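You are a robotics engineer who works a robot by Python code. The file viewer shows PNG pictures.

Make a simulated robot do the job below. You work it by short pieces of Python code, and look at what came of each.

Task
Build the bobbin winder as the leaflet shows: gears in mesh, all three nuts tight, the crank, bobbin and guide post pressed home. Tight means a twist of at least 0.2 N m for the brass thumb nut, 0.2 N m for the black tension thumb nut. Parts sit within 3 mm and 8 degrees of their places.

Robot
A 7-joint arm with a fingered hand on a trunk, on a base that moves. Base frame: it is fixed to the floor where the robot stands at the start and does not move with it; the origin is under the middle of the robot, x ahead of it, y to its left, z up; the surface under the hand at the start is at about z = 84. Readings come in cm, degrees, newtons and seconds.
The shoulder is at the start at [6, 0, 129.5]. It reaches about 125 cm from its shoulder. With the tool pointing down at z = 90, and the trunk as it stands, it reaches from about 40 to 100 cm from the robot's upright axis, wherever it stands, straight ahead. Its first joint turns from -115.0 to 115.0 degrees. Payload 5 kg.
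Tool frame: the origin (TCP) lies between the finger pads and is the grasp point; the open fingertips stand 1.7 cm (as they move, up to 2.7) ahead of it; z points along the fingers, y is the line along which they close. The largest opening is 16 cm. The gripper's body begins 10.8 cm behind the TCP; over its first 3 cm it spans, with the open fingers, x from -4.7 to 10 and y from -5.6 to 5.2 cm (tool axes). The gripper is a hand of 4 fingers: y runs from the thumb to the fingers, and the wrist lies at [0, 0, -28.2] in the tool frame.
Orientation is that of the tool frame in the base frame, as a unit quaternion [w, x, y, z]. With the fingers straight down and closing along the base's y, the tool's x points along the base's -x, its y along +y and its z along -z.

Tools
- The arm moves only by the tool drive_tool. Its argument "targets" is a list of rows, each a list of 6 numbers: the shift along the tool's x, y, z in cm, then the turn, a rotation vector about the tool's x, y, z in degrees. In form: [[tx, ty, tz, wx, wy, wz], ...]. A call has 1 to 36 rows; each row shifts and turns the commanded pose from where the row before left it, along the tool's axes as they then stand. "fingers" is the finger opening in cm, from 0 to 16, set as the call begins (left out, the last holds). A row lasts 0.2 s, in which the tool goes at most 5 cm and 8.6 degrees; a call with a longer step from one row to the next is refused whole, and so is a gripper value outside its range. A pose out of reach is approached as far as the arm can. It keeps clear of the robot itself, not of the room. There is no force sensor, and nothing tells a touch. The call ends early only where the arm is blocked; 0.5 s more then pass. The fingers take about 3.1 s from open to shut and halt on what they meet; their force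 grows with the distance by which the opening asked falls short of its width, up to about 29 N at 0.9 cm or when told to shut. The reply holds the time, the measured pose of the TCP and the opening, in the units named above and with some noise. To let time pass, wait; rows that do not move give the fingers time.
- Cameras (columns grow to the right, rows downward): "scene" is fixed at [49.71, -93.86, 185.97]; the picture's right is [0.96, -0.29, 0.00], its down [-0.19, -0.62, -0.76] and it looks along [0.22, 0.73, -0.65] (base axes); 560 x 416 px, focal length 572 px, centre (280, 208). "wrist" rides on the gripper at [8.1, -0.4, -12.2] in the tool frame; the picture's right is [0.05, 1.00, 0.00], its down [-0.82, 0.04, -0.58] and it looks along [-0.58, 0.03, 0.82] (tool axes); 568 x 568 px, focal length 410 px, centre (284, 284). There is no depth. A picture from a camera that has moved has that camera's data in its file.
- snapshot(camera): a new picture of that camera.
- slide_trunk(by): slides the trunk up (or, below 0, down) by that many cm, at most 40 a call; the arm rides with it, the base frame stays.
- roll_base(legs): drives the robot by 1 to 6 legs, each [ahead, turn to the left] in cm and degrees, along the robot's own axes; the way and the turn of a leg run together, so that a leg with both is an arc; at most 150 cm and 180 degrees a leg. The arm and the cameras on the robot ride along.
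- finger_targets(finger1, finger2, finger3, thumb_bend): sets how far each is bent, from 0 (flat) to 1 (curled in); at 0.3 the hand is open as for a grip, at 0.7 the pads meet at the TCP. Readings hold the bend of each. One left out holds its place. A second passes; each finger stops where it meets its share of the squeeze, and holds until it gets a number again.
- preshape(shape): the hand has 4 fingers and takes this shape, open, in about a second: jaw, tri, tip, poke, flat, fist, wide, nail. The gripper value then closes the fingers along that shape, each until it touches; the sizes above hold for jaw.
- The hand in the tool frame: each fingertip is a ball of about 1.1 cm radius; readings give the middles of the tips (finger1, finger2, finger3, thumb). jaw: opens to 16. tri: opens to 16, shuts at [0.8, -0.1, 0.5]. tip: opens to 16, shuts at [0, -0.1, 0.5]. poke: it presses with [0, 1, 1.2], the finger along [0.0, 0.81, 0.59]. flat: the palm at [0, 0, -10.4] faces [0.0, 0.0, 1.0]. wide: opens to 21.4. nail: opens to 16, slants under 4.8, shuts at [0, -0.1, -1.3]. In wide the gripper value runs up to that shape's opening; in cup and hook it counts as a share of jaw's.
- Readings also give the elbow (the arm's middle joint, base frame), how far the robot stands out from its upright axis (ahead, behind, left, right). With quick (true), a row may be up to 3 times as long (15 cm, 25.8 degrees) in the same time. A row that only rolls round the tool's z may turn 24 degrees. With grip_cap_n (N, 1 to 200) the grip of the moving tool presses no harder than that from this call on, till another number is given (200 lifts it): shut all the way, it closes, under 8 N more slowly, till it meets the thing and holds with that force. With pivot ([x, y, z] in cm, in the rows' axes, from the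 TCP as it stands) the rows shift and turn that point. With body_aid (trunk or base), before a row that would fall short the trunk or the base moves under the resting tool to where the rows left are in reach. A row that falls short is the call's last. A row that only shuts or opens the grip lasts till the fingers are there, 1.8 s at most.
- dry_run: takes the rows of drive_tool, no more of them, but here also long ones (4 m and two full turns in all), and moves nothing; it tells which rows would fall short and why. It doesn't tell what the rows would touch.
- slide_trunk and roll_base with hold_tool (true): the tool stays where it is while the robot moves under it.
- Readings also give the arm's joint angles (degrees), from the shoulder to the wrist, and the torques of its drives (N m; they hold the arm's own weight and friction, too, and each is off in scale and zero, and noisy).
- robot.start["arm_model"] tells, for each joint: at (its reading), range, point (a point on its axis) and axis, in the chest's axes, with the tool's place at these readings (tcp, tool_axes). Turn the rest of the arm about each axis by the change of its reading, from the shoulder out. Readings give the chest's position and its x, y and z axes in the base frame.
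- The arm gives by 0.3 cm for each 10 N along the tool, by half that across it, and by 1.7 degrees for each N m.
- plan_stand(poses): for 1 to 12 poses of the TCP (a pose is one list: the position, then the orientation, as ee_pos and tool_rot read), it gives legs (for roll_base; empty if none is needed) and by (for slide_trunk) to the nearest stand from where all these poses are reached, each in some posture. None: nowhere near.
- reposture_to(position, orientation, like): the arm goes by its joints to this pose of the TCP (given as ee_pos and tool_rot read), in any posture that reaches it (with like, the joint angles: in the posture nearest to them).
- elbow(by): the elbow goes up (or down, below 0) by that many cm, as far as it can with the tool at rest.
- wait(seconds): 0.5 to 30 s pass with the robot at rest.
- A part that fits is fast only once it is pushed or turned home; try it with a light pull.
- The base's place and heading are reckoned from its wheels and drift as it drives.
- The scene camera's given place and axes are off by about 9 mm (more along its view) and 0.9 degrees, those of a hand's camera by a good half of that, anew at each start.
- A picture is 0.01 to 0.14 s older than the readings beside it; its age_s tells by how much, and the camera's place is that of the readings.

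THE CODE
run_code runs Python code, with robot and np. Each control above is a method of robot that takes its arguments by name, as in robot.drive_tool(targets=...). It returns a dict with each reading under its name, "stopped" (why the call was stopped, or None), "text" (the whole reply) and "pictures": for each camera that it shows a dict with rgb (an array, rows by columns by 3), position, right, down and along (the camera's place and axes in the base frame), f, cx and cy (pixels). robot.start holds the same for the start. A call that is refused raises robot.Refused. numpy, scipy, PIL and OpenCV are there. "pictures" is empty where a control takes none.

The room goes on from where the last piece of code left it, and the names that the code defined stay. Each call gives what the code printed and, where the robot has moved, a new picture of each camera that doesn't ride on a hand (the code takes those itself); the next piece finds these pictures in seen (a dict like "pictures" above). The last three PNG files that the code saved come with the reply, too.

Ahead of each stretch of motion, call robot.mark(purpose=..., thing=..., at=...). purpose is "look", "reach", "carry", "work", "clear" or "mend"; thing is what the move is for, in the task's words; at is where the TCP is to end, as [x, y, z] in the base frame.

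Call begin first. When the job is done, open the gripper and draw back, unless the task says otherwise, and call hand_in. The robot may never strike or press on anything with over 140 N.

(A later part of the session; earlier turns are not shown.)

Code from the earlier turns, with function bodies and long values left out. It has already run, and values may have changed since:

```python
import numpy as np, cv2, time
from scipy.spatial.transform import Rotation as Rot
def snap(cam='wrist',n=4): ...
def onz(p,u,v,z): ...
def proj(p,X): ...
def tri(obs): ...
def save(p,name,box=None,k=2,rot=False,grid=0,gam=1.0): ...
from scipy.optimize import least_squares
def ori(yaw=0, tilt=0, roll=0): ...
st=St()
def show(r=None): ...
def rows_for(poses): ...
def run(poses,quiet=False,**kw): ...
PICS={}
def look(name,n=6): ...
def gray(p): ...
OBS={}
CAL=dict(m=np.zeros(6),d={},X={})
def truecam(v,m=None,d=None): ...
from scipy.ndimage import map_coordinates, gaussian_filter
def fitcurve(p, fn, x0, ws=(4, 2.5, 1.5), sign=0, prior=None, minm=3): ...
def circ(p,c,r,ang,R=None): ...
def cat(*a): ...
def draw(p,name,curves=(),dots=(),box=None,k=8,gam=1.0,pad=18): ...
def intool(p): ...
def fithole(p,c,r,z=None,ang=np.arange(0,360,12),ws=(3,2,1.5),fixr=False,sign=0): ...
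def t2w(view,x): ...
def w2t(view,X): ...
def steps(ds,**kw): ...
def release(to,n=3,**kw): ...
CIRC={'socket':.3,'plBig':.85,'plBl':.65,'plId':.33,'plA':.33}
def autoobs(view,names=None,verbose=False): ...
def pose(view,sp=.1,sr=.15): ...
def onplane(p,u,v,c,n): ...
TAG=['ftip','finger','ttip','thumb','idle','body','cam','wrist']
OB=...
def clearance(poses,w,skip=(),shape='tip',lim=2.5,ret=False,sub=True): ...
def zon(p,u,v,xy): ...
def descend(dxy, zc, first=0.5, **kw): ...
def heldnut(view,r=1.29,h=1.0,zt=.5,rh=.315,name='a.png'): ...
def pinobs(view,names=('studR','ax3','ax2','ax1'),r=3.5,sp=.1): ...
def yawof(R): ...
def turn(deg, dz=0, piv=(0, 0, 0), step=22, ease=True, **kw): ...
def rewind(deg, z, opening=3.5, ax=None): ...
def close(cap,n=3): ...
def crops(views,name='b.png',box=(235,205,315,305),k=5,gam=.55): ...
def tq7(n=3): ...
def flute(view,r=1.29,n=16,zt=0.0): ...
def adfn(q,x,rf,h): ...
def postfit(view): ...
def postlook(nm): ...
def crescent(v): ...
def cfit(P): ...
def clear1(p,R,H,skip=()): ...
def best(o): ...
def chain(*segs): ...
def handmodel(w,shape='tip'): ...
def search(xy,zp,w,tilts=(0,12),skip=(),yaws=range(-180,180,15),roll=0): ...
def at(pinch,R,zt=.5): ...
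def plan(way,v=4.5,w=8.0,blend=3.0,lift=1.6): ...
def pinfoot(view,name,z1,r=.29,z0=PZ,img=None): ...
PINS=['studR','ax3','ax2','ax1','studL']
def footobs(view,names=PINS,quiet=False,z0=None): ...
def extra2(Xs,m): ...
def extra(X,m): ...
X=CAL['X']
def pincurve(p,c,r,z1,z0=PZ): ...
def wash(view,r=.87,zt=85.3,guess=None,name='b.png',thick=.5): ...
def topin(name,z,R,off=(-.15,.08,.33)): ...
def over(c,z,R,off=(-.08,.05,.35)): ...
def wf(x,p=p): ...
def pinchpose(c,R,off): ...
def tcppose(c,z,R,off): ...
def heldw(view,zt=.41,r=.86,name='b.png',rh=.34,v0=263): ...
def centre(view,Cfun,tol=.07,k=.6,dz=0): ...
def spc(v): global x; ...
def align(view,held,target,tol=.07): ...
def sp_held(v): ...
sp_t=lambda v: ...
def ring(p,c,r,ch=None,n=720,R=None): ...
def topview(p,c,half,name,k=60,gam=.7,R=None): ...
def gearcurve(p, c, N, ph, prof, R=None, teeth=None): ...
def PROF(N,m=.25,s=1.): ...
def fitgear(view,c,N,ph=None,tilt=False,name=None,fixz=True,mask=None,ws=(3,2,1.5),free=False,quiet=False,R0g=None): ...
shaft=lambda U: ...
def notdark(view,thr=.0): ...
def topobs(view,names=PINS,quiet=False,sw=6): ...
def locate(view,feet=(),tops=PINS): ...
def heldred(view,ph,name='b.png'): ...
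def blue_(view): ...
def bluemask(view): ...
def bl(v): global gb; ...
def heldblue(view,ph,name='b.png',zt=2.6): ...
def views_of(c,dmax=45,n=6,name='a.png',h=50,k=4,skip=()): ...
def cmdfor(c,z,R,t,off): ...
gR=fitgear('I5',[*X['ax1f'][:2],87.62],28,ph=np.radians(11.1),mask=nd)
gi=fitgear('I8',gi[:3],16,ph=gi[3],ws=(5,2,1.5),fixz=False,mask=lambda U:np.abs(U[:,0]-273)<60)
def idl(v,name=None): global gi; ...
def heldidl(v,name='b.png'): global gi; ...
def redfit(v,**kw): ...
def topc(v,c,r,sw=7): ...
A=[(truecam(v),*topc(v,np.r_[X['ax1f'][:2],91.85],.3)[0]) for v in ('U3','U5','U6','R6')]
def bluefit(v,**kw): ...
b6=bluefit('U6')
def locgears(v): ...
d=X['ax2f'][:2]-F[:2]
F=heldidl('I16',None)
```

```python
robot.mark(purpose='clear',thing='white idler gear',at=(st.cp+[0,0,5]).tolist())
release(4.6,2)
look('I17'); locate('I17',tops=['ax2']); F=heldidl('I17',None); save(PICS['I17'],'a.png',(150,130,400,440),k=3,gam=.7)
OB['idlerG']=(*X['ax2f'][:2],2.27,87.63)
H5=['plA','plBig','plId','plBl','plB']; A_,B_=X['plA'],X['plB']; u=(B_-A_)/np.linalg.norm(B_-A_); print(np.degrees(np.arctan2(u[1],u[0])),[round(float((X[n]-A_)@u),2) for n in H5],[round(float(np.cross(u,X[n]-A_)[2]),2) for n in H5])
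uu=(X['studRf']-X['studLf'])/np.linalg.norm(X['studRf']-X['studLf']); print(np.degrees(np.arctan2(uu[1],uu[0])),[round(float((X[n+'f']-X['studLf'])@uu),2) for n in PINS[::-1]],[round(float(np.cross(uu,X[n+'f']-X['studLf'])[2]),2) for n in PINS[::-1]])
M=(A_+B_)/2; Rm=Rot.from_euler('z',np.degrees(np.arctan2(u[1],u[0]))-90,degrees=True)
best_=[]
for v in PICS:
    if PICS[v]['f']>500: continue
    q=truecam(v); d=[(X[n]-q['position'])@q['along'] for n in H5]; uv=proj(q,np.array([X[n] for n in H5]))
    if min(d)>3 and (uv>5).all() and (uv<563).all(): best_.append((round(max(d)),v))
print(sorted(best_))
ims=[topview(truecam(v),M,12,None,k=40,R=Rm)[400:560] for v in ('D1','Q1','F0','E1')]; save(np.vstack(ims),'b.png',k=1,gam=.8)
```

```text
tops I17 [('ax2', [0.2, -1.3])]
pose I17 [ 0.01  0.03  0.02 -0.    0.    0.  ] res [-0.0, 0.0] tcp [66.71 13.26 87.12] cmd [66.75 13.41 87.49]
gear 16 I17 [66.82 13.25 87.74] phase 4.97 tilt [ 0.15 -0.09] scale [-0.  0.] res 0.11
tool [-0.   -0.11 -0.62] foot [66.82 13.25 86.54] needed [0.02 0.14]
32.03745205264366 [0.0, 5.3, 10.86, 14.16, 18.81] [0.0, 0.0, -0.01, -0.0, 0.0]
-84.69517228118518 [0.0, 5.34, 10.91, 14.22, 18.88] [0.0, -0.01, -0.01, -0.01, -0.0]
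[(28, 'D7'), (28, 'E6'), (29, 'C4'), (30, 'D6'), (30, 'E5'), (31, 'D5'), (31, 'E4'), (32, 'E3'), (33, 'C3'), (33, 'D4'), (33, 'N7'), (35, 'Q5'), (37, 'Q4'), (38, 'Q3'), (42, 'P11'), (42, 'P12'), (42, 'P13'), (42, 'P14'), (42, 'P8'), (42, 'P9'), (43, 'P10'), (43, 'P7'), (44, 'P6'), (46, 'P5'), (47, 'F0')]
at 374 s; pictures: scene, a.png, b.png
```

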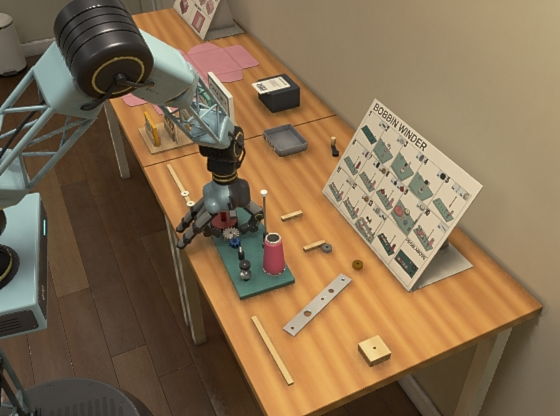

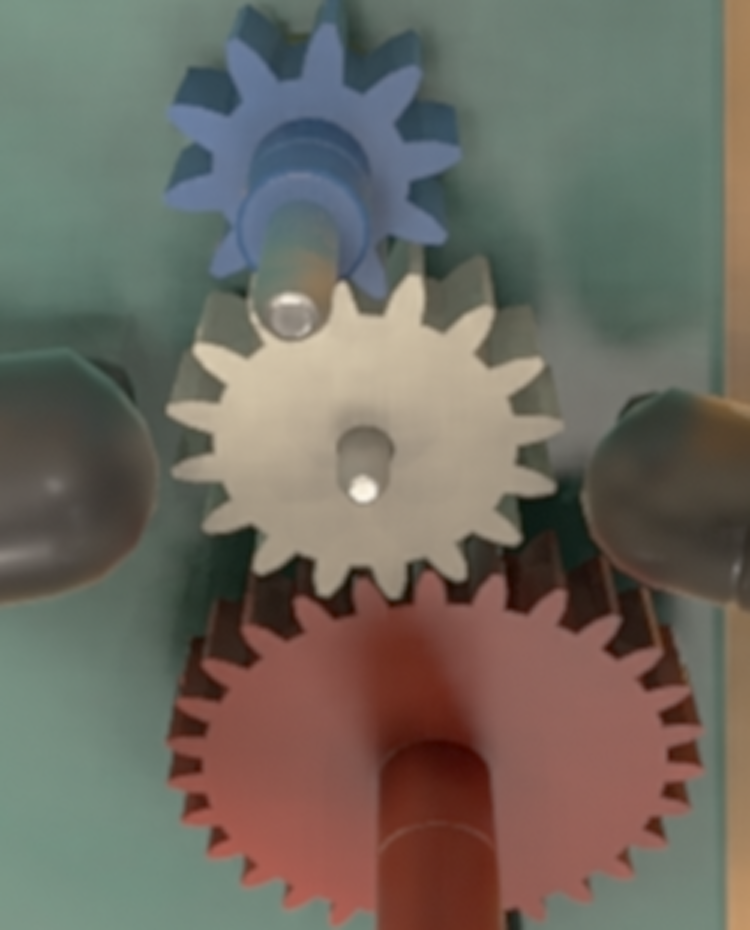

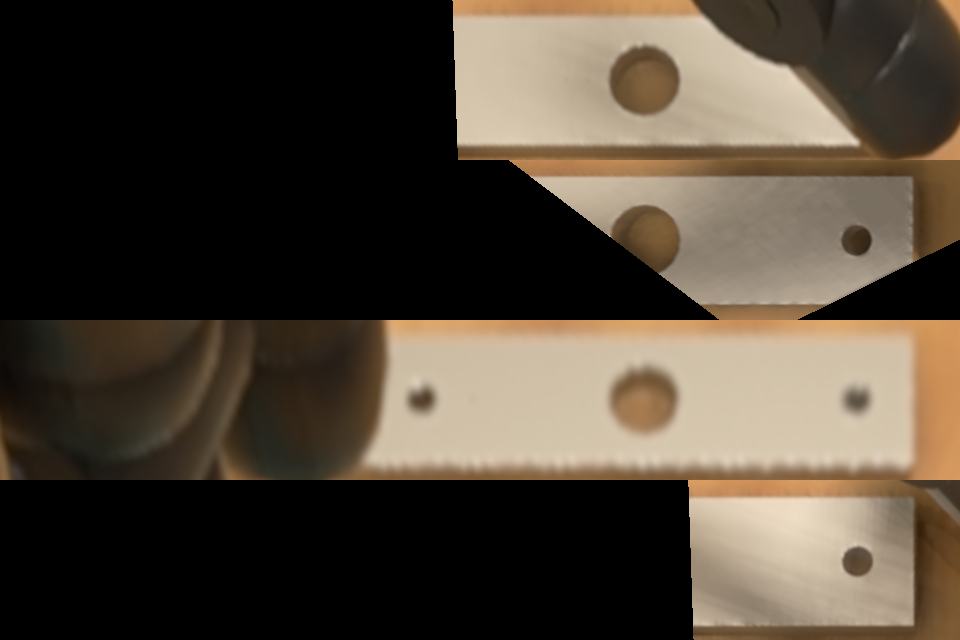

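```python
_hm_tip=handmodel
def handmodel(w,shape='tip'):
    if shape!='nail': return _hm_tip(w,shape)
    H=_hm_tip(w,'tip'); H=H[H[:,4]>3]; S_=[]; d=w/2
    def cap(a,b,ra,rb,tag):
        a=np.array(a,float);b=np.array(b,float);n=int(np.linalg.norm(b-a)/.5)+2
        for t in np.linspace(0,1,n): S_.append((*(a+(b-a)*t),ra+(rb-ra)*t,tag))
    cap([0,1.05+d,-1.22],[0,3.7+d,-1.9],1.08,1.3,0);cap([0,3.7+d,-1.9],[0,5.8+.7*d,-5.4],1.3,1.45,1);cap([0,5.8+.7*d,-5.4],[0,3.8,-10.5],1.45,1.45,1)
    cap([0,-1.3-d,-1.38],[0,-3.7-d,-1.9],1.25,1.5,2);cap([0,-3.7-d,-1.9],[0,-5.9-.7*d,-5.1],1.5,1.7,3);cap([0,-5.9-.7*d,-5.1],[0,-3.8,-10.5],1.7,1.7,3)
    return np.vstack([H,S_])
bm=M+u*.08; yb=32.04-180; Rp=ori(yb,0,0)
clearance([(np.r_[bm[:2],84.25],Rp)],3.7,shape='nail',skip=['table'],lim=3)
p0=st.cp.copy()
way=[(p0+[0,0,6.0],None),(np.array([60,9,99.]),ori(60,0,0)),(np.array([58,-4,99.5]),ori(-20,0,0)),(np.array([66,-16,97.]),ori(-100,0,0)),(np.array([80,-13.3,92.]),Rp),(np.r_[bm[:2],87.6]+[-.1,.15,.3],Rp)]
ps=plan(way,v=4.2,w=16,lift=0,blend=2.0); clearance(ps,4.6,shape='nail',lim=3); print(len(ps))
try: print(robot.dry_run(targets=rows_for(ps))['text'])
except Exception as e: print(e)
```

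```text
clear 1 [('postblock', 0.93, 'idle', 0), ('plate', 1.29, 'thumb', 0), ('cone0', 2.98, 'thumb', 0), ('cone1', 2.98, 'thumb', 0)]
clear 20 [('post', 1.7, 'thumb', 2), ('knob', 1.77, 'thumb', 2), ('idlerG', 2.25, 'ftip', 0), ('table', 2.27, 'idle', 19), ('cone3', 2.61, 'idle', 12), ('postblock', 2.66, 'idle', 19), ('cone2', 2.69, 'thumb', 19), ('redG', 2.72, 'ftip', 0), ('blue', 2.77, 'ttip', 0), ('ax2', 2.91, 'ttip', 0), ('cone1', 2.94, 'thumb', 19)]
20
every row is in reach
fingertips at the last pose, as now bent (base frame): [[90.2, -21.6, 89.1], [82.9, -15.5, 88.8], [85.1, -24.8, 89.0], [79.2, -9.6, 89.0]]
at 374 s; pictures: scene
```

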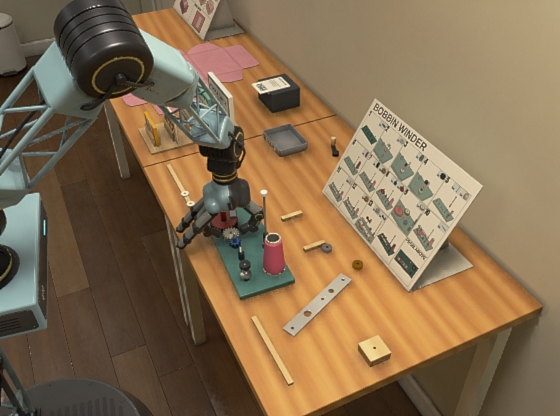

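```python
ps=plan(way,v=4.2,w=8.5,lift=0,blend=2.0); clearance(ps,4.6,shape='nail',lim=2.5); print(len(ps))
assert len(ps)<=36 and clearance(ps,4.6,shape='nail',lim=2.5,ret=True)[0][0][0]>1
robot.mark(purpose='reach',thing='bridge plate',at=[*bm[:2],84.25])
run(ps)
look('K1'); CIRC.update(plA=.37,plB=.37,plId=.35,plBig=.86,plBl=.67); autoobs('K1',H5); pose('K1'); save(PICS['K1'],'a.png',k=2,gam=.8)
```

```text
clear 31 [('post', 1.67, 'thumb', 2), ('knob', 1.74, 'thumb', 2), ('table', 2.27, 'idle', 30), ('idlerG', 2.31, 'ftip', 0)]
31
t 381.0 p [81.22, -12.45, 87.75] cmd-p [-0.04 -0.04  0.15] dR [ 0.14 -0.08 -0.01] grip 4.74 stopped None
  j [9.9, 41.9, -0.5, 98.9, 0.4, 39.2, 47.3] tq [-4.03, -42.96, 1.91, -12.53, -0.08, -0.41, -0.56]
auto K1 [('plA', [2.9, -1.1]), ('plBig', [3.4, -1.6]), ('plId', [3.8, -2.0]), ('plBl', [4.3, -2.8])]
pose K1 [-0.16  0.07  0.    0.01  0.01 -0.04] res [0.0, -0.1, -0.1, 0.1, 0.0, -0.1, 0.0, 0.1] tcp [ 81.11 -12.38  87.68] cmd [ 81.18 -12.49  87.9 ]
at 381 s; pictures: scene, a.png
```

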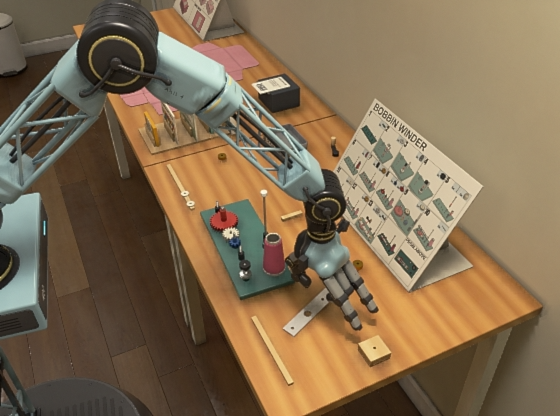

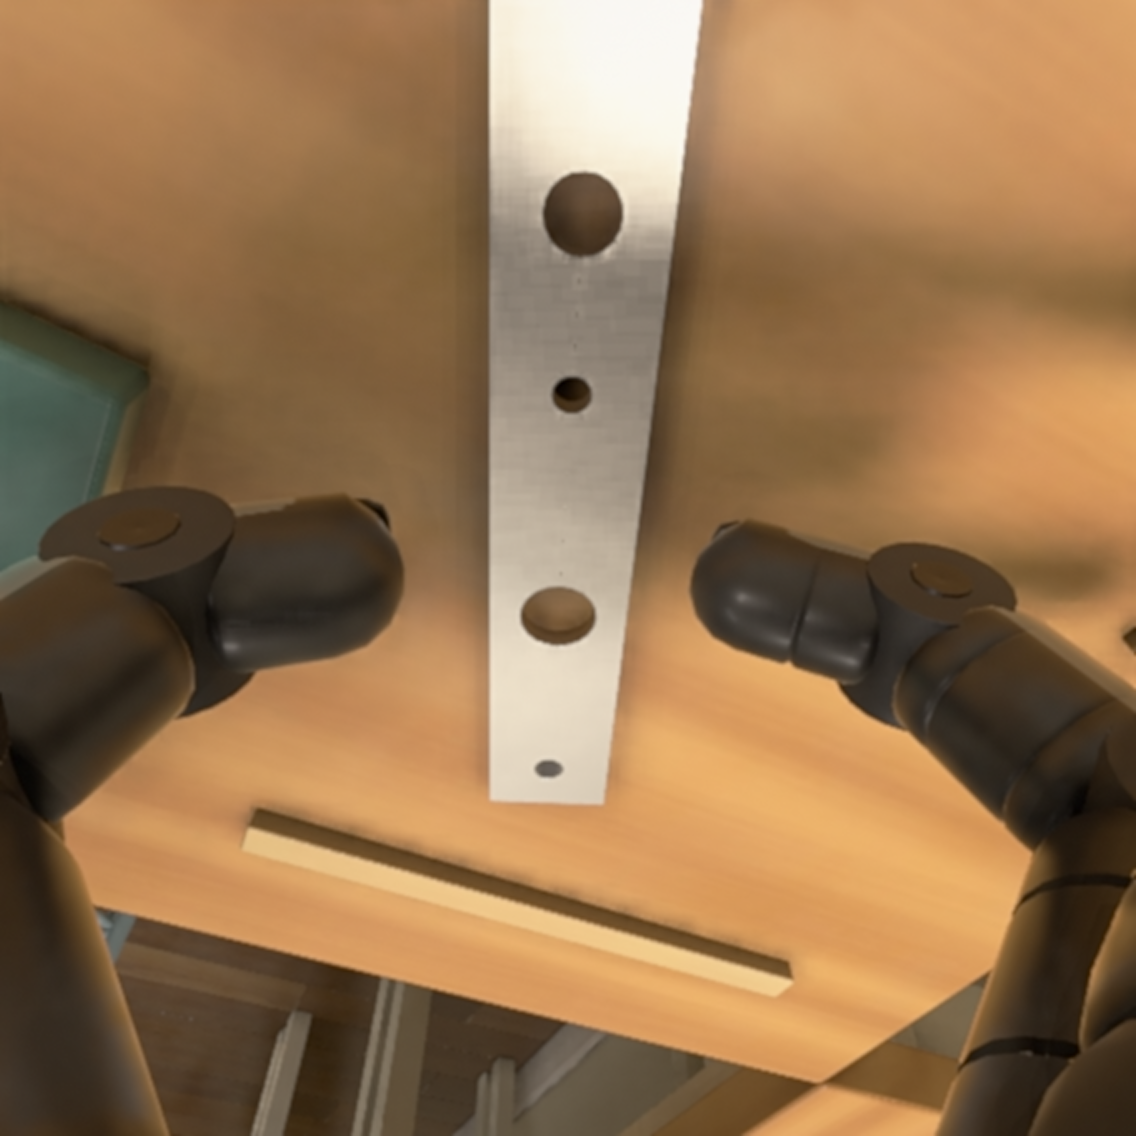

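```python
print([X[n][2] for n in H5]); pc=t2w('K1',[0,-.13,0]); d=bm[:2]-pc[:2]; print(d)
descend(d*.75,st.cp[2]-(pc[2]-84.32),fingers=3.7)
look('K2'); autoobs('K2',H5); pose('K2'); print('middle in tool',w2t('K2',bm),'axis',w2t('K2',B_)-w2t('K2',A_)); save(PICS['K2'],'a.png',k=2,gam=.8)
```

```text
[np.float64(84.60809627539585), np.float64(84.60619464647917), np.float64(84.60739351277155), np.float64(84.60796750331144), np.float64(84.60785570529083)]
[ 0.24 -0.37]
t 382.4 p [81.28, -12.76, 84.15] cmd-p [ 0.08 -0.01  0.39] dR [ 0.14 -0.08 -0.01] grip 3.68 stopped None
  j [10.1, 44.9, -0.6, 98.6, 0.6, 36.5, 46.8] tq [-4.3, -45.4, 1.08, -11.16, -0.14, -0.42, -0.52]
auto K2 [('plA', [-2.2, -0.9]), ('plBig', [-2.5, -1.5]), ('plId', [-3.4, -2.2]), ('plBl', [-3.9, -3.1])]
pose K2 [-0.01 -0.13 -0.    0.01 -0.02 -0.02] res [0.0, -0.1, -0.1, 0.1, 0.1, -0.0, -0.0, 0.0] tcp [ 81.24 -12.76  84.18] cmd [ 81.36 -12.77  84.54]
middle in tool [ 0.09 -0.08 -0.43] axis [18.81 -0.01  0.  ]
at 382 s; pictures: scene, a.png
```

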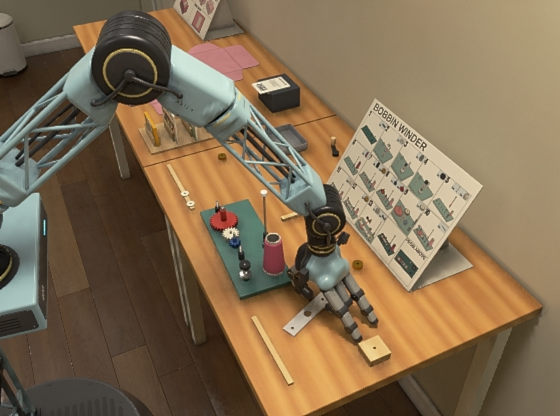

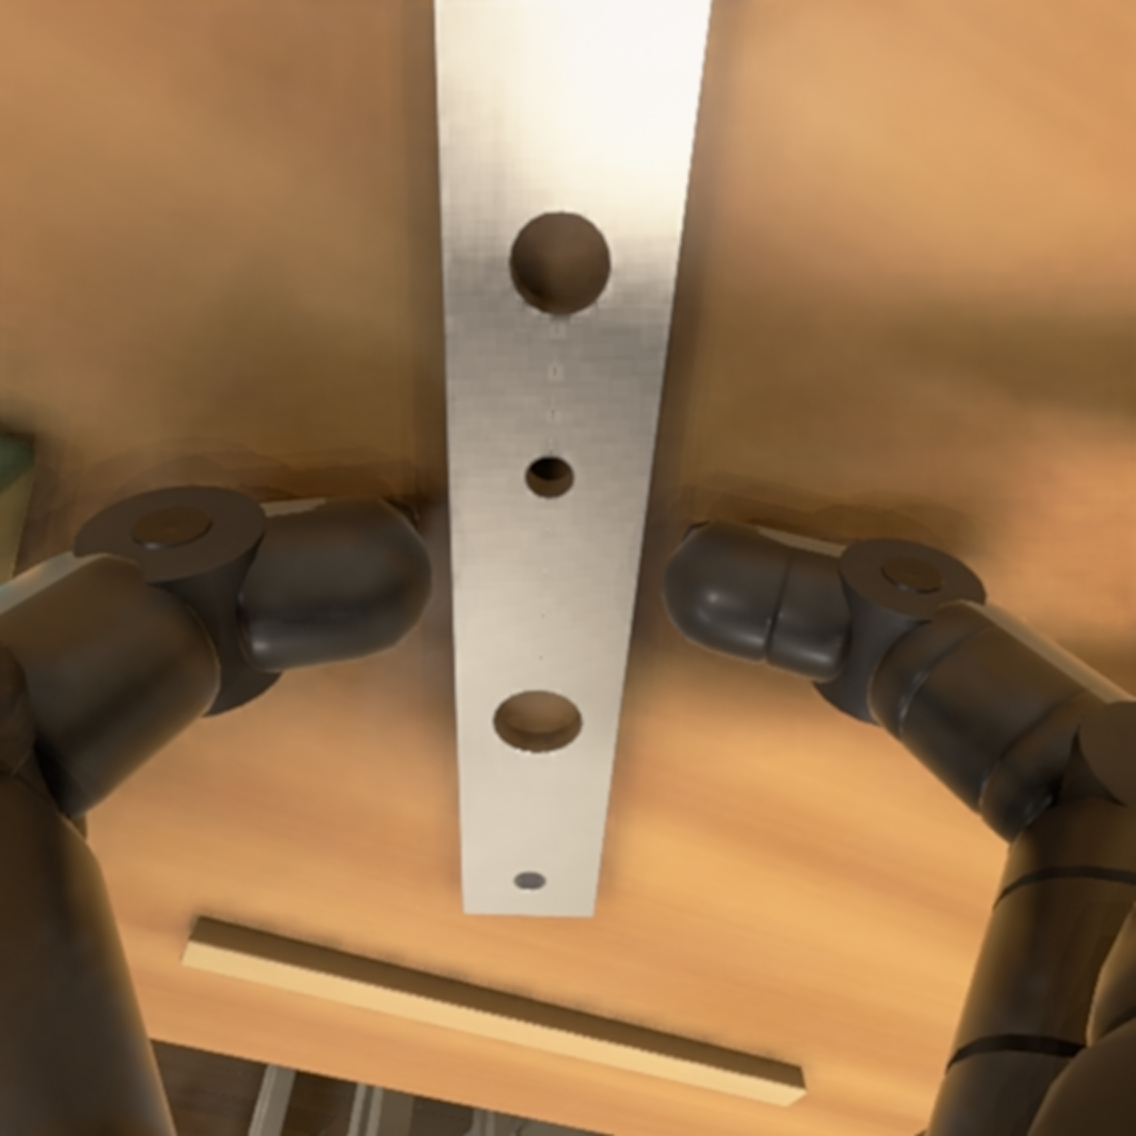

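```python
BH={'plA':(-9.42,.37),'plBig':(-4.11,.86),'plId':(1.46,.35),'plBl':(4.76,.69),'plB':(9.42,.37)}
def barcurve(q,x,holes,edges_=True,ex=((1.8,6.8),(-10.5,-2.2))):
    R=Rot.from_rotvec(x[3:6]); c=x[:3]; out=[]
    for n in holes: out.append(circ(q,c+R.apply([BH[n][0],0,0]),BH[n][1]+x[6],np.arange(0,360,15),R))
    if edges_:
        for sg in (1,-1):
            s=np.r_[np.linspace(*ex[0],10),np.linspace(*ex[1],10)]; P=c+R.apply(np.c_[s,0*s+sg*(1.6+x[7]),0*s]); U=proj(q,P); T=proj(q,P+R.apply([.01,0,0]))-U; N=np.c_[T[:,1],-T[:,0]]; N/=np.linalg.norm(N,axis=1)[:,None]; out.append((U,N))
    return cat(*out)
def fitbar(view,x0,holes=('plA','plBig','plId','plBl'),name=None,ws=(6,3,1.5),edges_=True):
    q=intool(PICS[view]); x,E,res=fitcurve(q,lambda x:barcurve(q,x,holes,edges_),x0,ws=ws,prior=lambda x:[x[6]*60,x[7]*60,(x[2]-x0[2])*3,x[3]*30])
    print('bar',view,np.round(x[:3],3),'deg',np.round(np.degrees(x[3:6]),2),np.round(x[6:],3),'res',round(res,2))
    if name: draw(q,name,[barcurve(q,x,holes,edges_)[0]],[E],k=3,gam=.8)
    return x
xb=fitbar('K2',np.r_[w2t('K2',M),0,0,0,0,0])
r=close(14,2); show(); print(r['fingertips'])
steps([[0,0,.4],[0,0,.8]]); print(st.r['fingertips'])
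look('K3',3); xb=fitbar('K3',xb,name='a.png')
S3=snap('scene',4); save(S3,'b.png',(260,240,400,370),k=6)
```

```text
bar K2 [-0.01 -0.07 -0.38] deg [ 0.05 -0.17 -0.01] [0.01 0.01] res 0.2
t 384.1 p [81.34, -12.95, 84.3] cmd-p [0.02 0.18 0.24] dR [ 0.38  0.35 -0.01] grip 2.25 stopped None
  j [9.9, 44.7, -0.8, 98.8, 0.4, 36.1, 47.0] tq [-4.07, -42.44, 1.99, -9.93, 0.16, 0.39, -0.52]
[[3.02, 11.29, -0.49], [-0.02, 2.14, -1.22], [-2.98, 11.2, -0.51], [0.01, -2.54, -1.31]]
t 385.0 p [81.32, -12.79, 85.36] cmd-p [0.04 0.02 0.38] dR [ 0.11  0.03 -0.01] grip 2.24 stopped None
  j [10.1, 43.8, -0.7, 98.7, 0.6, 37.3, 46.7] tq [-3.56, -45.05, 1.17, -12.81, 0.0, -0.14, -0.62]
[[2.97, 9.98, 0.19], [-0.02, 2.14, -1.22], [-2.99, 9.98, 0.22], [0.0, -2.58, -1.33]]
bar K3 [-0.02 -0.19 -0.38] deg [-0.94 -0.03 -0.08] [0.01 0.  ] res 0.2
at 385 s; pictures: scene, a.png, b.png
```

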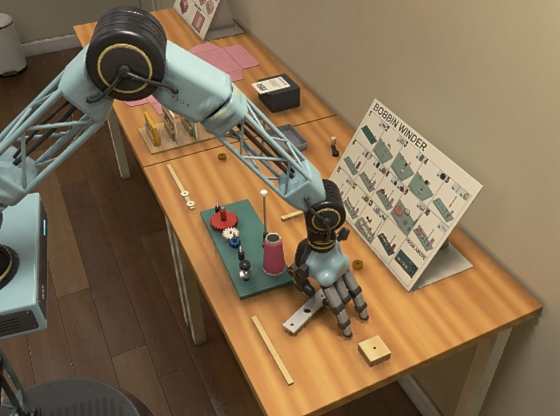

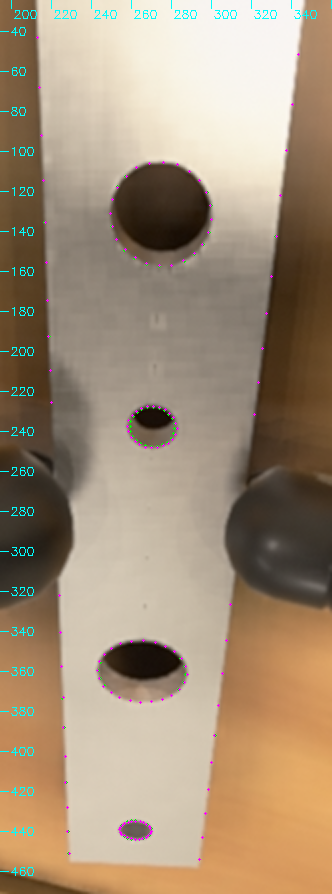

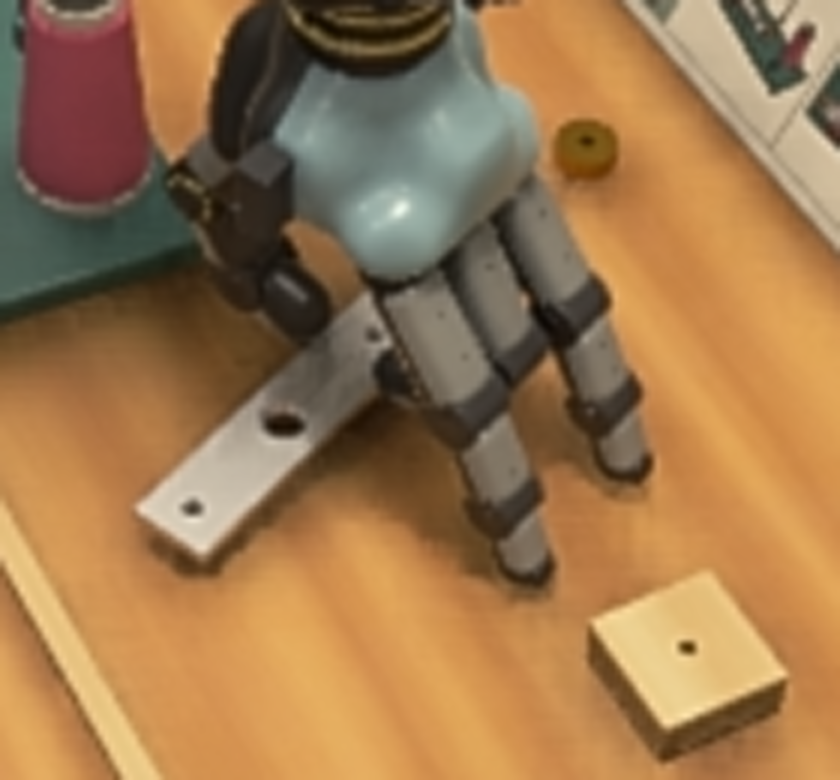

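```python
for n in H5: CIRC.pop(n,None)
_hm2=handmodel; TAG.append('bar')
def handmodel(w,shape='tip'):
    if shape!='bar': return _hm2(w,shape)
    return np.vstack([_hm2(w,'nail'),[(s,y-.19,-.08,.35,8) for s in np.arange(-10.5,10.6,.5) for y in (-1.3,0,1.3)]])
rowdir=-84.695; Ra=ori(rowdir-180+.08*0,0,.0); mid=(X['studLf']+X['studRf'])/2
e_=cmdfor(mid,92.95,Ra,xb[:3],(0,0,.35)); print(e_)
way=[(np.array([80,-14.5,91.5]),None),(np.array([67,-17,94.5]),ori(-205,0,0)),(np.array([60,-6,94.5]),ori(-255,0,0)),(np.array([60.3,10,94.3]),Ra),(np.array([63.5,14.8,94.]),Ra),(e_,Ra)]
ps=plan(way,v=3.2,w=6.5,lift=0,blend=2.0); clearance(ps,2.3,shape='bar',lim=3); print(len(ps))
rows=rows_for(ps); print(robot.dry_run(targets=rows)['text'])
st_cp,st_cR=st.cp,st.cR; clearance([(e_-[0,0,z],Ra) for z in (0,5.1)],3.6,shape='nail',lim=3)
```

```text
[66.53 14.82 92.92]
clear 28 [('red', 0.8, 'bar', 27), ('table', 1.56, 'idle', 0), ('postblock', 1.68, 'idle', 0), ('blue', 2.2, 'bar', 27), ('studR', 2.67, 'bar', 27), ('studL', 2.7, 'bar', 27)]
28
every row is in reach
fingertips at the last pose, as now bent (base frame): [[56.8, 10.8, 92.4], [64.4, 14.5, 93.8], [56.3, 16.8, 92.3], [69.1, 15.0, 93.9]]
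clear 2 [('idlerG', 0.61, 'ttip', 1), ('redG', 0.78, 'ttip', 1), ('ax2', 1.86, 'ttip', 1), ('table', 2.19, 'idle', 1), ('plate', 2.3, 'ttip', 1), ('w2', 2.4, 'ttip', 1)]
at 385 s; pictures: scene
```

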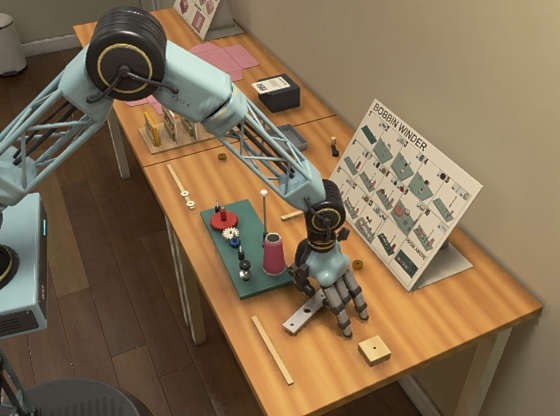

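```python
robot.mark(purpose='carry',thing='bridge plate',at=[66.55,14.85,88.05])
run(ps)
look('K4'); xb=fitbar('K4',xb,name='b.png'); save(PICS['K4'],'a.png',k=2,gam=.8); print(st.r['elbow'])
```

```text
t 391.1 p [66.56, 14.78, 92.51] cmd-p [-0.03  0.04  0.41] dR [-0.08  0.08 -0.45] grip 2.23 stopped None
  j [-47.6, 32.8, -39.2, 120.0, 33.7, 38.4, 160.0] tq [-3.48, -33.36, -5.03, -10.61, 0.04, -0.14, -0.69]
bar K4 [-0.01 -0.19 -0.35] deg [-0.7  -0.26 -0.11] [0.01 0.  ] res 0.25
[35.64, 20.17, 154.85]
at 391 s; pictures: scene, b.png, a.png
```

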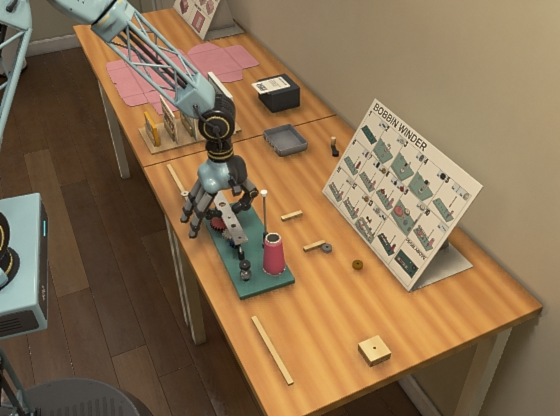

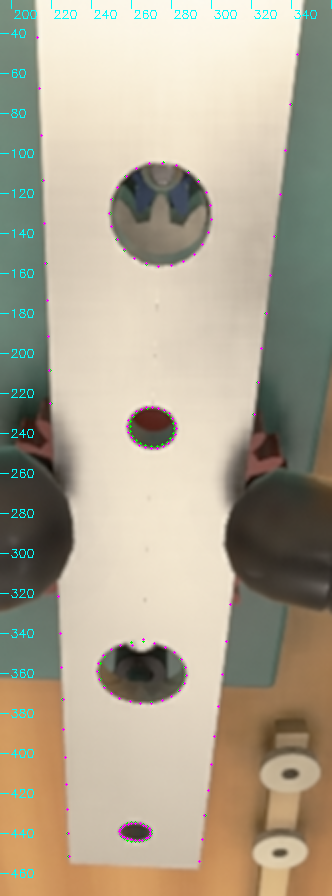

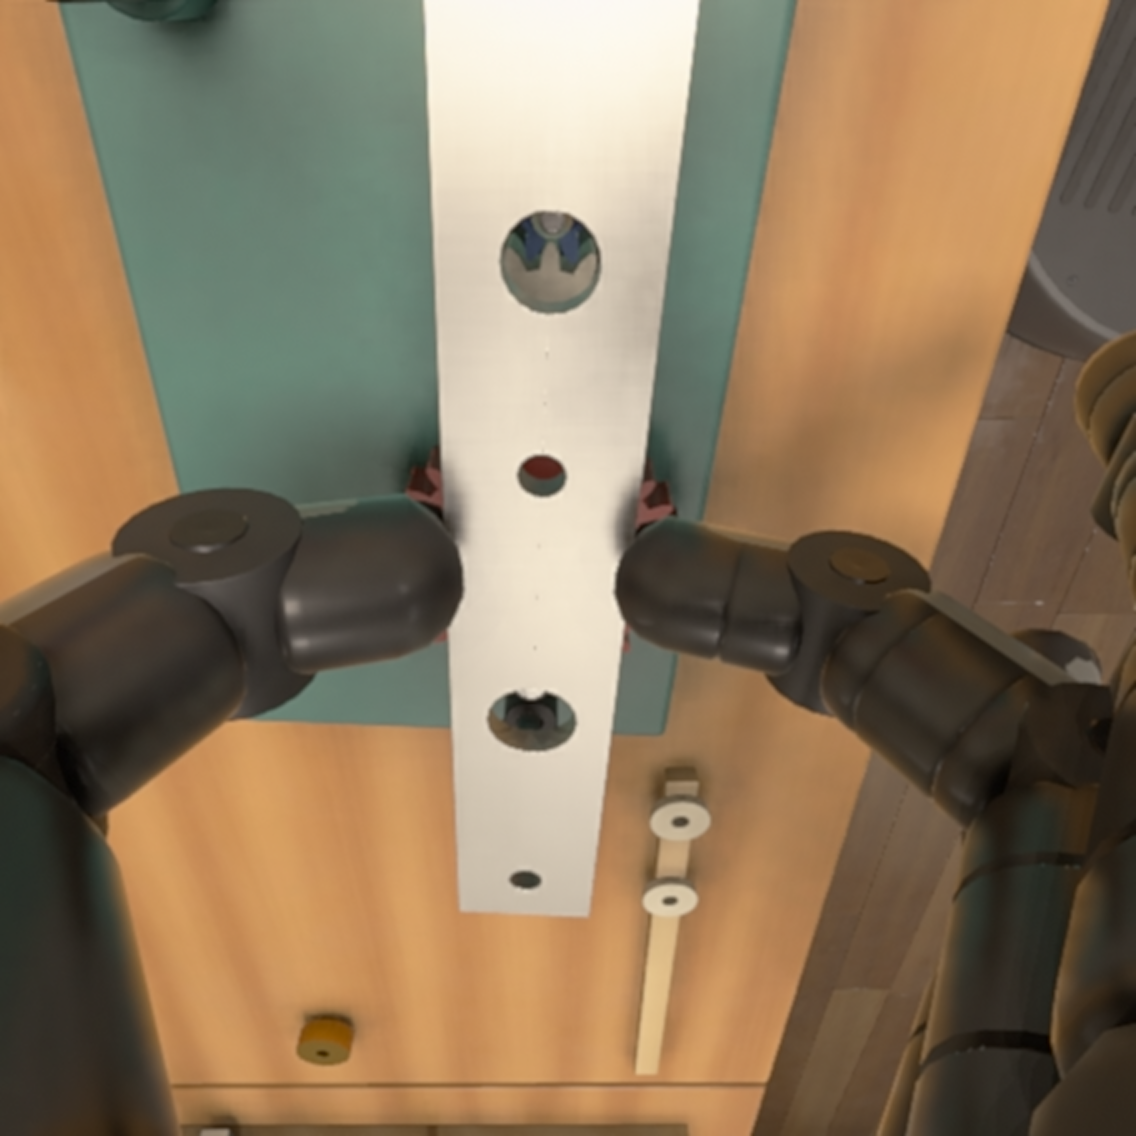

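```python
EDG={'front':(X['cFL'].copy(),X['cFR'].copy()),'back':(X['cBL'].copy(),X['cBR'].copy()),'left':(X['cFL'].copy(),X['cBL'].copy())}
for k in EDG: EDG[k][0][2]=EDG[k][1][2]=85.72
def edgepts(view,name,sw=5):
    p=truecam(view); a,b=EDG[name]; t=np.linspace(.03,.97,90); P=a+np.outer(t,b-a); dpt=(P-p['position'])@p['along']; P=P[dpt>3]
    U=proj(p,P); T=proj(p,P+(b-a)*1e-4)-U; N=np.c_[T[:,1],-T[:,0]]; N/=np.linalg.norm(N,axis=1)[:,None]
    ctr=np.array([69.6,10.6,85.72]); N*=-np.sign(((proj(p,P+(ctr-P)*.01)-U)*N).sum(1))[:,None]
    ok=(U>10).all(1)&(U<558).all(1); U,N=U[ok],N[ok]
    if len(U)<4: return np.zeros((0,2))
    im=p['rgb'].astype(float); h=(im[...,0]-im[...,1]); h=gaussian_filter(h,.6); s=np.arange(-sw-3,sw+3.01,.25); out=[]
    for u_,n_ in zip(U,N):
        Q=u_+np.outer(s,n_); v=map_coordinates(h,[Q[:,1],Q[:,0]],order=1); br=map_coordinates(im[...,1],[Q[:,1],Q[:,0]],order=1)
        lo,hi=v[:6].mean(),v[-6:].mean()
        if lo>-8 or hi<25 or br[-4:].mean()<70: continue
        f=(v-lo)/(hi-lo); i=np.argmax(f>.5); out.append(u_+n_*(s[i-1]+.25*(.5-f[i-1])/(f[i]-f[i-1])))
    return np.array(out).reshape(-1,2)
def lineoff(name,P):
    a,b=EDG[name]; d=(b-a)[:2]; L=np.linalg.norm(d); d/=L; return (P[:,:2]-a[:2])@d/L,(P[:,:2]-a[:2])@np.array([-d[1],d[0]])
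REF=['B4','B5','B9','B26','B27','B33','Q8','Q9','R2','R3','R4','R5','R6','U3','U4','U5','U6','I12','I17']
ACC={k:[] for k in EDG}
for v in REF:
    o=[]
    for k in EDG:
        E=edgepts(v,k)
        if len(E)<8: o.append(k+': -'); continue
        P=np.array([onz(truecam(v),*e,85.72) for e in E]); t,s=lineoff(k,P); c=np.polyfit(t,s,1); good=np.abs(np.polyval(c,t)-s)<.05
        if good.sum()<8: continue
        c=np.polyfit(t[good],s[good],1); ACC[k].append((t[good],s[good])); tm={'front':.25,'back':.25,'left':.5}[k]
        o.append(f'{k}: n{good.sum()} t{t.min():.2f}-{t.max():.2f} off {np.polyval(c,tm):.3f} ang {np.degrees(c[0]/np.linalg.norm(EDG[k][1]-EDG[k][0])):.2f}')
    print(v,' | '.join(o))
```

```text
B4 front: n49 t0.03-0.73 off -0.104 ang -0.07 | back: n30 t0.03-0.63 off 0.097 ang -0.29 | left: n86 t0.03-0.97 off 0.120 ang -0.18
B5 front: n49 t0.03-0.73 off -0.089 ang 0.05 | back: n27 t0.03-0.60 off 0.056 ang -0.12 | left: n85 t0.03-0.97 off 0.077 ang 0.05
B9 front: n40 t0.03-0.64 off -0.116 ang 0.09 | back: n25 t0.30-0.56 off 0.118 ang -0.08 | left: n86 t0.03-0.97 off 0.125 ang -0.02
B26 front: n44 t0.03-0.63 off -0.102 ang -0.03 | back: n26 t0.03-0.52 off 0.093 ang -0.26 | left: n85 t0.03-0.97 off 0.106 ang -0.23
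B27 front: n43 t0.03-0.63 off -0.106 ang -0.02 | back: n22 t0.03-0.46 off 0.115 ang -0.22 | left: n86 t0.03-0.97 off 0.133 ang -0.20
B33 front: n31 t0.03-0.48 off -0.096 ang 0.12 | back: n32 t0.09-0.42 off 0.098 ang -0.12 | left: n17 t0.03-0.46 off 0.110 ang -0.10
Q8 front: n26 t0.03-0.29 off -0.104 ang -0.08 | back: n23 t0.03-0.26 off 0.063 ang -0.19 | left: n35 t0.61-0.97 off 0.133 ang -0.17
Q9 front: n27 t0.03-0.30 off -0.080 ang 0.03 | back: n24 t0.03-0.27 off 0.134 ang -0.17 | left: n27 t0.70-0.97 off 0.156 ang -0.06
R2 front: n20 t0.26-0.46 off -0.107 ang 0.05 | back: n35 t0.09-0.45 off 0.123 ang -0.18 | left: n10 t0.03-0.12 off 0.201 ang 0.71
R3 front: n20 t0.26-0.46 off -0.096 ang 0.02 | back: n35 t0.09-0.45 off 0.118 ang -0.22 | left: n12 t0.03-0.50 off 0.124 ang 0.09
R4 front: n20 t0.26-0.46 off -0.111 ang 0.04 | back: n30 t0.10-0.41 off 0.111 ang -0.22 | left: n14 t0.03-0.48 off 0.134 ang 0.01
R5 front: n21 t0.03-0.46 off -0.101 ang 0.04 | back: n23 t0.12-0.36 off 0.101 ang -0.22 | left: n16 t0.03-0.53 off 0.109 ang -0.11
R6 front: n26 t0.03-0.46 off -0.097 ang 0.05 | back: n20 t0.14-0.35 off 0.120 ang -0.21 | left: n32 t0.03-0.64 off 0.116 ang -0.15
U3 front: n39 t0.03-0.76 off -0.110 ang -0.00 | back: n37 t0.03-0.77 off 0.116 ang -0.16 | left: n77 t0.03-0.97 off 0.106 ang -0.16
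U4 front: n40 t0.03-0.76 off -0.120 ang 0.04 | back: n38 t0.03-0.77 off 0.115 ang -0.19 | left: n76 t0.03-0.97 off 0.121 ang -0.23
U5 front: n37 t0.03-0.75 off -0.103 ang 0.02 | back: n26 t0.03-0.71 off 0.089 ang -0.22 | left: n77 t0.03-0.97 off 0.092 ang -0.25
U6 front: n39 t0.03-0.75 off -0.091 ang 0.04 | back: n35 t0.03-0.66 off 0.059 ang -0.18 | left: n77 t0.03-0.97 off 0.025 ang -0.15
I12 front: n34 t0.03-0.61 off -0.138 ang 0.05 | back: n30 t0.03-0.53 off 0.102 ang -0.12 | left: n71 t0.03-0.97 off 0.100 ang -0.21
I17 front: n31 t0.03-0.62 off -0.143 ang 0.09 | back: n27 t0.03-0.47 off 0.101 ang -0.13 | left: n70 t0.03-0.97 off 0.130 ang -0.17
at 391 s; pictures: none, as the robot has not moved
```

```python
for k in EDG:
    t=np.concatenate([a[0] for a in ACC[k]]); s=np.concatenate([a[1] for a in ACC[k]]); c=np.polyfit(t,s,1); a,b=EDG[k]; d=(b-a)/np.linalg.norm(b-a); n=np.array([-d[1],d[0],0])
    EDG[k]=(a+n*np.polyval(c,0),b+n*np.polyval(c,1))
def pose2(view,sp=.08,sr=.15,quiet=False):
    EP={k:edgepts(view,k) for k in EDG}; ks=[k for k in OBS if k[0]==view and k[1] in CAL['X']]
    def f(d):
        p=truecam(view,None,d); out=[d/np.array([sp]*3+[sr]*3)]
        for k,E in EP.items():
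            if len(E)<4: continue
            a,b=EDG[k]; n=np.cross(a-p['position'],b-p['position']); n=np.array([n@p['right'],n@p['down'],n@p['along']]); n/=np.hypot(n[0],n[1])
            out.append((np.c_[E[:,0]-p['cx'],E[:,1]-p['cy'],np.full(len(E),p['f'])]@n)/(.3*max(1,np.sqrt(len(E)/5))))
        for k in ks: out.append((proj(p,CAL['X'][k[1]])-OBS[k][:2])/OBS[k][2])
        return np.concatenate(out)
    s_=least_squares(f,np.zeros(6),loss='soft_l1',f_scale=1); CAL['d'][view]=s_.x
    if not quiet: print('pose2',view,s_.x,{k:len(E) for k,E in EP.items()},'cost',round(s_.cost,1),'tcp',t2w(view,[0,0,0]))
def barerr(view,xb):
    R=Rot.from_rotvec(xb[3:6]); o={}
    for h,n in zip(H5,PINS[::-1]):
        W=t2w(view,xb[:3]+R.apply([BH[h][0],0,.6])); o[h]=np.r_[X[n+'f'][:2]-W[:2],W[2]]
    d=(o['plA']+o['plB'])[:2]/2; nrm=np.array([-uu[1],uu[0]]); ang=np.degrees((o['plB']-o['plA'])[:2]@nrm/18.85)
    print({h:np.round(v,2).tolist() for h,v in o.items()}); print('shift',d,'turn',round(ang,2),'pitch',round(np.degrees((o['plB'][2]-o['plA'][2])/18.85),2)); return d,ang,o
pose2('K4'); d,ang,o=barerr('K4',xb)
p=truecam('K4'); draw(p,'a.png',[proj(p,np.array([np.r_[X['ax3f'][:2],90.42],np.r_[X['ax1f'][:2],91.85],X['ww1'],X['ww2']]))],box=(230,80,370,470),k=3,gam=.7)
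```

```text
pose2 K4 [-0.11  0.04  0.1   0.02  0.09 -0.05] {'front': 40, 'back': 30, 'left': 49} cost 2.5 tcp [66.43 14.9  92.48]
{'plA': [0.13, -0.05, 92.27], 'plBig': [0.11, -0.08, 92.25], 'plId': [0.09, -0.09, 92.22], 'plBl': [0.07, -0.09, 92.21], 'plB': [0.06, -0.09, 92.19]}
shift [ 0.1  -0.07] turn -0.21 pitch -0.22
at 391 s; pictures: a.png
```

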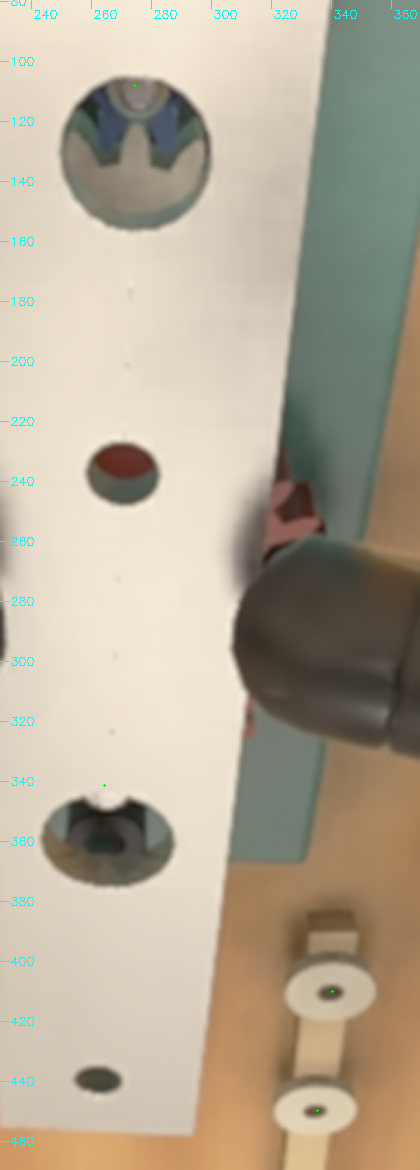

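```python
def lower(dxy,dz,yaw=0,n=None):
    n=n or max(2,int(np.ceil(abs(dz)/.6))+1); wt=np.minimum(1,np.minimum((np.arange(n)+1)/2.,(n-np.arange(n))/2.5)); f=np.cumsum(wt)/wt.sum()
    return run([(st.cp+np.r_[np.array(dxy)*min(1,.7+.3*i),dz*f[i]],Rot.from_euler('z',yaw*min(1,.7+.3*i),degrees=True)*st.cR) for i in range(n)])
lower(d*.6,-1.85,ang)
look('K5'); xb=fitbar('K5',xb,holes=('plA','plId','plBl'),name='b.png',ws=(3,2,1.5)); pose2('K5'); d,ang,o=barerr('K5',xb); save(PICS['K5'],'a.png',k=2,gam=.8)
```

```text
t 392.5 p [66.65, 14.7, 90.68] cmd-p [-0.07  0.08  0.39] dR [-0.16 -0.01  0.15] grip 2.23 stopped None
  j [-46.3, 34.4, -37.8, 120.2, 35.4, 36.8, 159.0] tq [-4.37, -34.19, -5.8, -10.73, -0.04, -0.04, -0.7]
bar K5 [-0.02 -0.19 -0.32] deg [-0.32 -0.35 -0.11] [0.   0.01] res 0.17
pose2 K5 [-0.02  0.05  0.1   0.03 -0.05  0.02] {'front': 40, 'back': 28, 'left': 55} cost 1.6 tcp [66.56 14.81 90.75]
{'plA': [-0.09, 0.02, 90.53], 'plBig': [-0.06, 0.0, 90.49], 'plId': [-0.03, -0.0, 90.45], 'plBl': [-0.01, -0.01, 90.43], 'plB': [0.02, -0.0, 90.4]}
shift [-0.03  0.01] turn 0.31 pitch -0.37
at 392 s; pictures: scene, b.png, a.png
```

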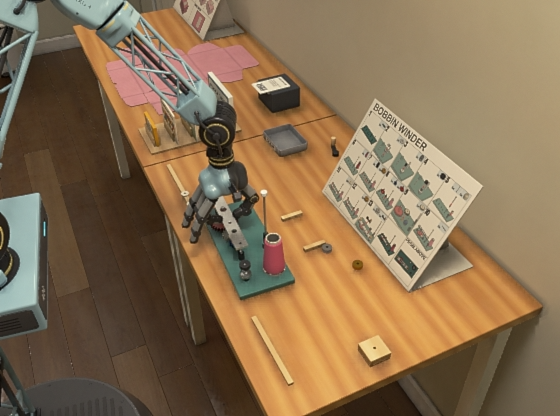

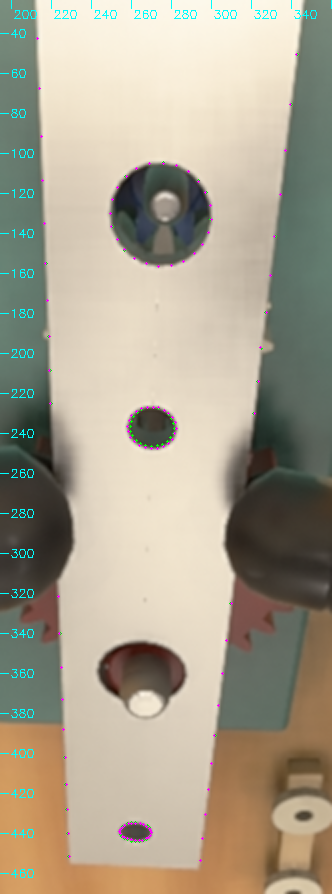

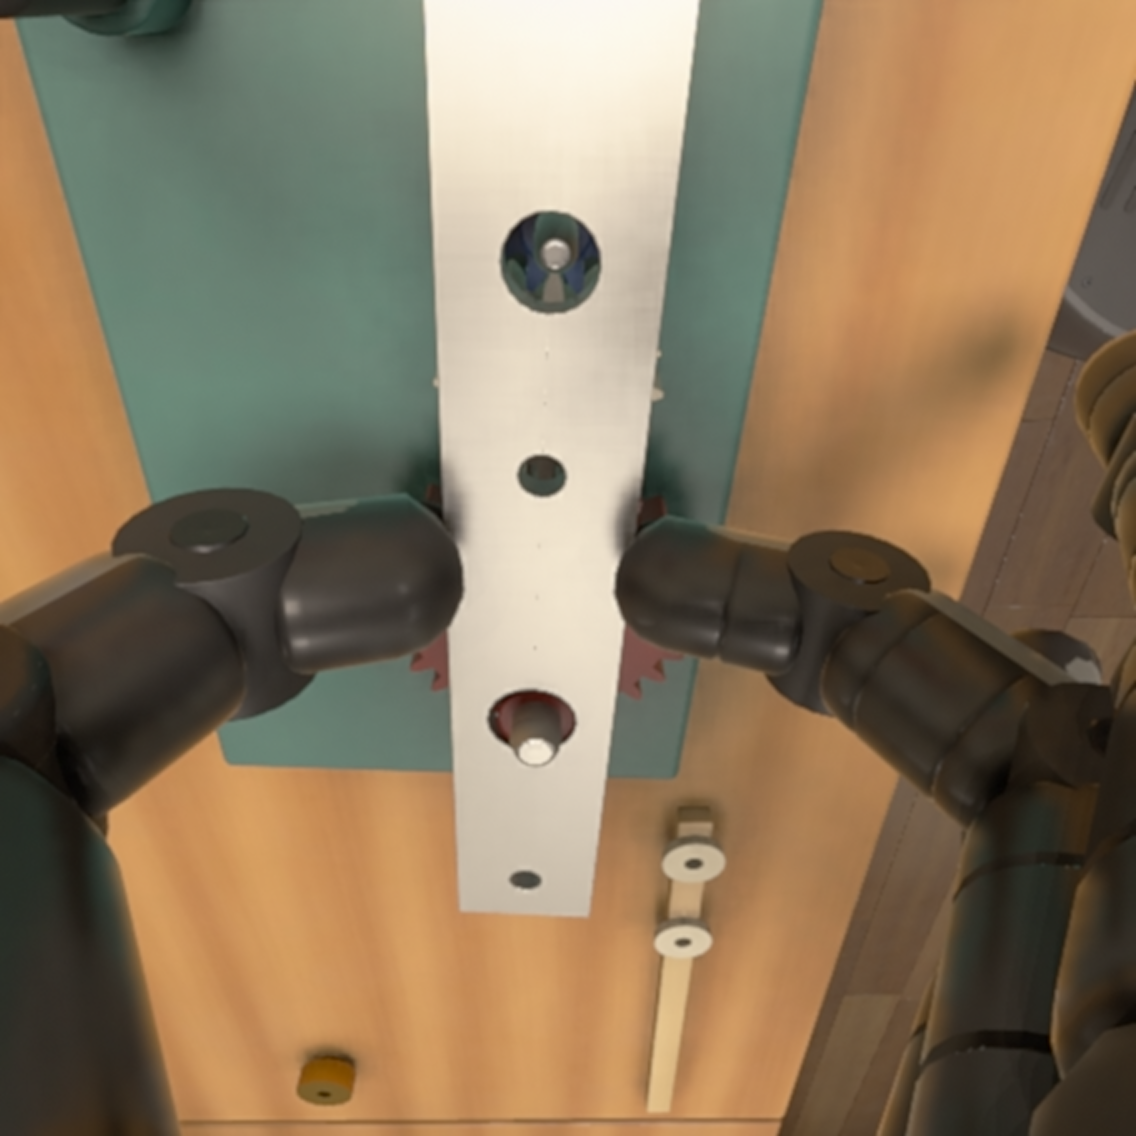

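```python
lower(np.array([-.02,0]),-1.1,.04)
xb0=xb.copy()
look('K6'); xb=fitbar('K6',xb,holes=('plId','plBl'),ws=(3,2,1.5)); pose2('K6'); d,ang,o=barerr('K6',xb); save(PICS['K6'],'a.png',(190,60,370,480),k=3,gam=.8)
S3=snap('scene',6); save(S3,'b.png',(200,180,290,290),k=9)
```

```text
t 393.6 p [66.57, 14.76, 89.76] cmd-p [-0.01  0.02  0.21] dR [-0.08  0.08  0.03] grip 2.23 stopped None
  j [-45.5, 35.2, -36.8, 120.4, 36.5, 35.7, 158.1] tq [-2.96, -33.44, -6.1, -9.72, -0.09, -0.16, -0.53]
bar K6 [-0.03 -0.19 -0.29] deg [-0.28 -0.44 -0.11] [0.01 0.01] res 0.15
pose2 K6 [-0.02 -0.04  0.04 -0.03 -0.04  0.  ] {'front': 36, 'back': 23, 'left': 58} cost 1.2 tcp [66.48 14.8  89.64]
{'plA': [-0.0, 0.02, 89.4], 'plBig': [0.02, -0.0, 89.36], 'plId': [0.04, -0.01, 89.31], 'plBl': [0.06, -0.01, 89.29], 'plB': [0.09, -0.01, 89.25]}
shift [0.04 0.01] turn 0.27 pitch -0.44
at 394 s; pictures: scene, a.png, b.png
```

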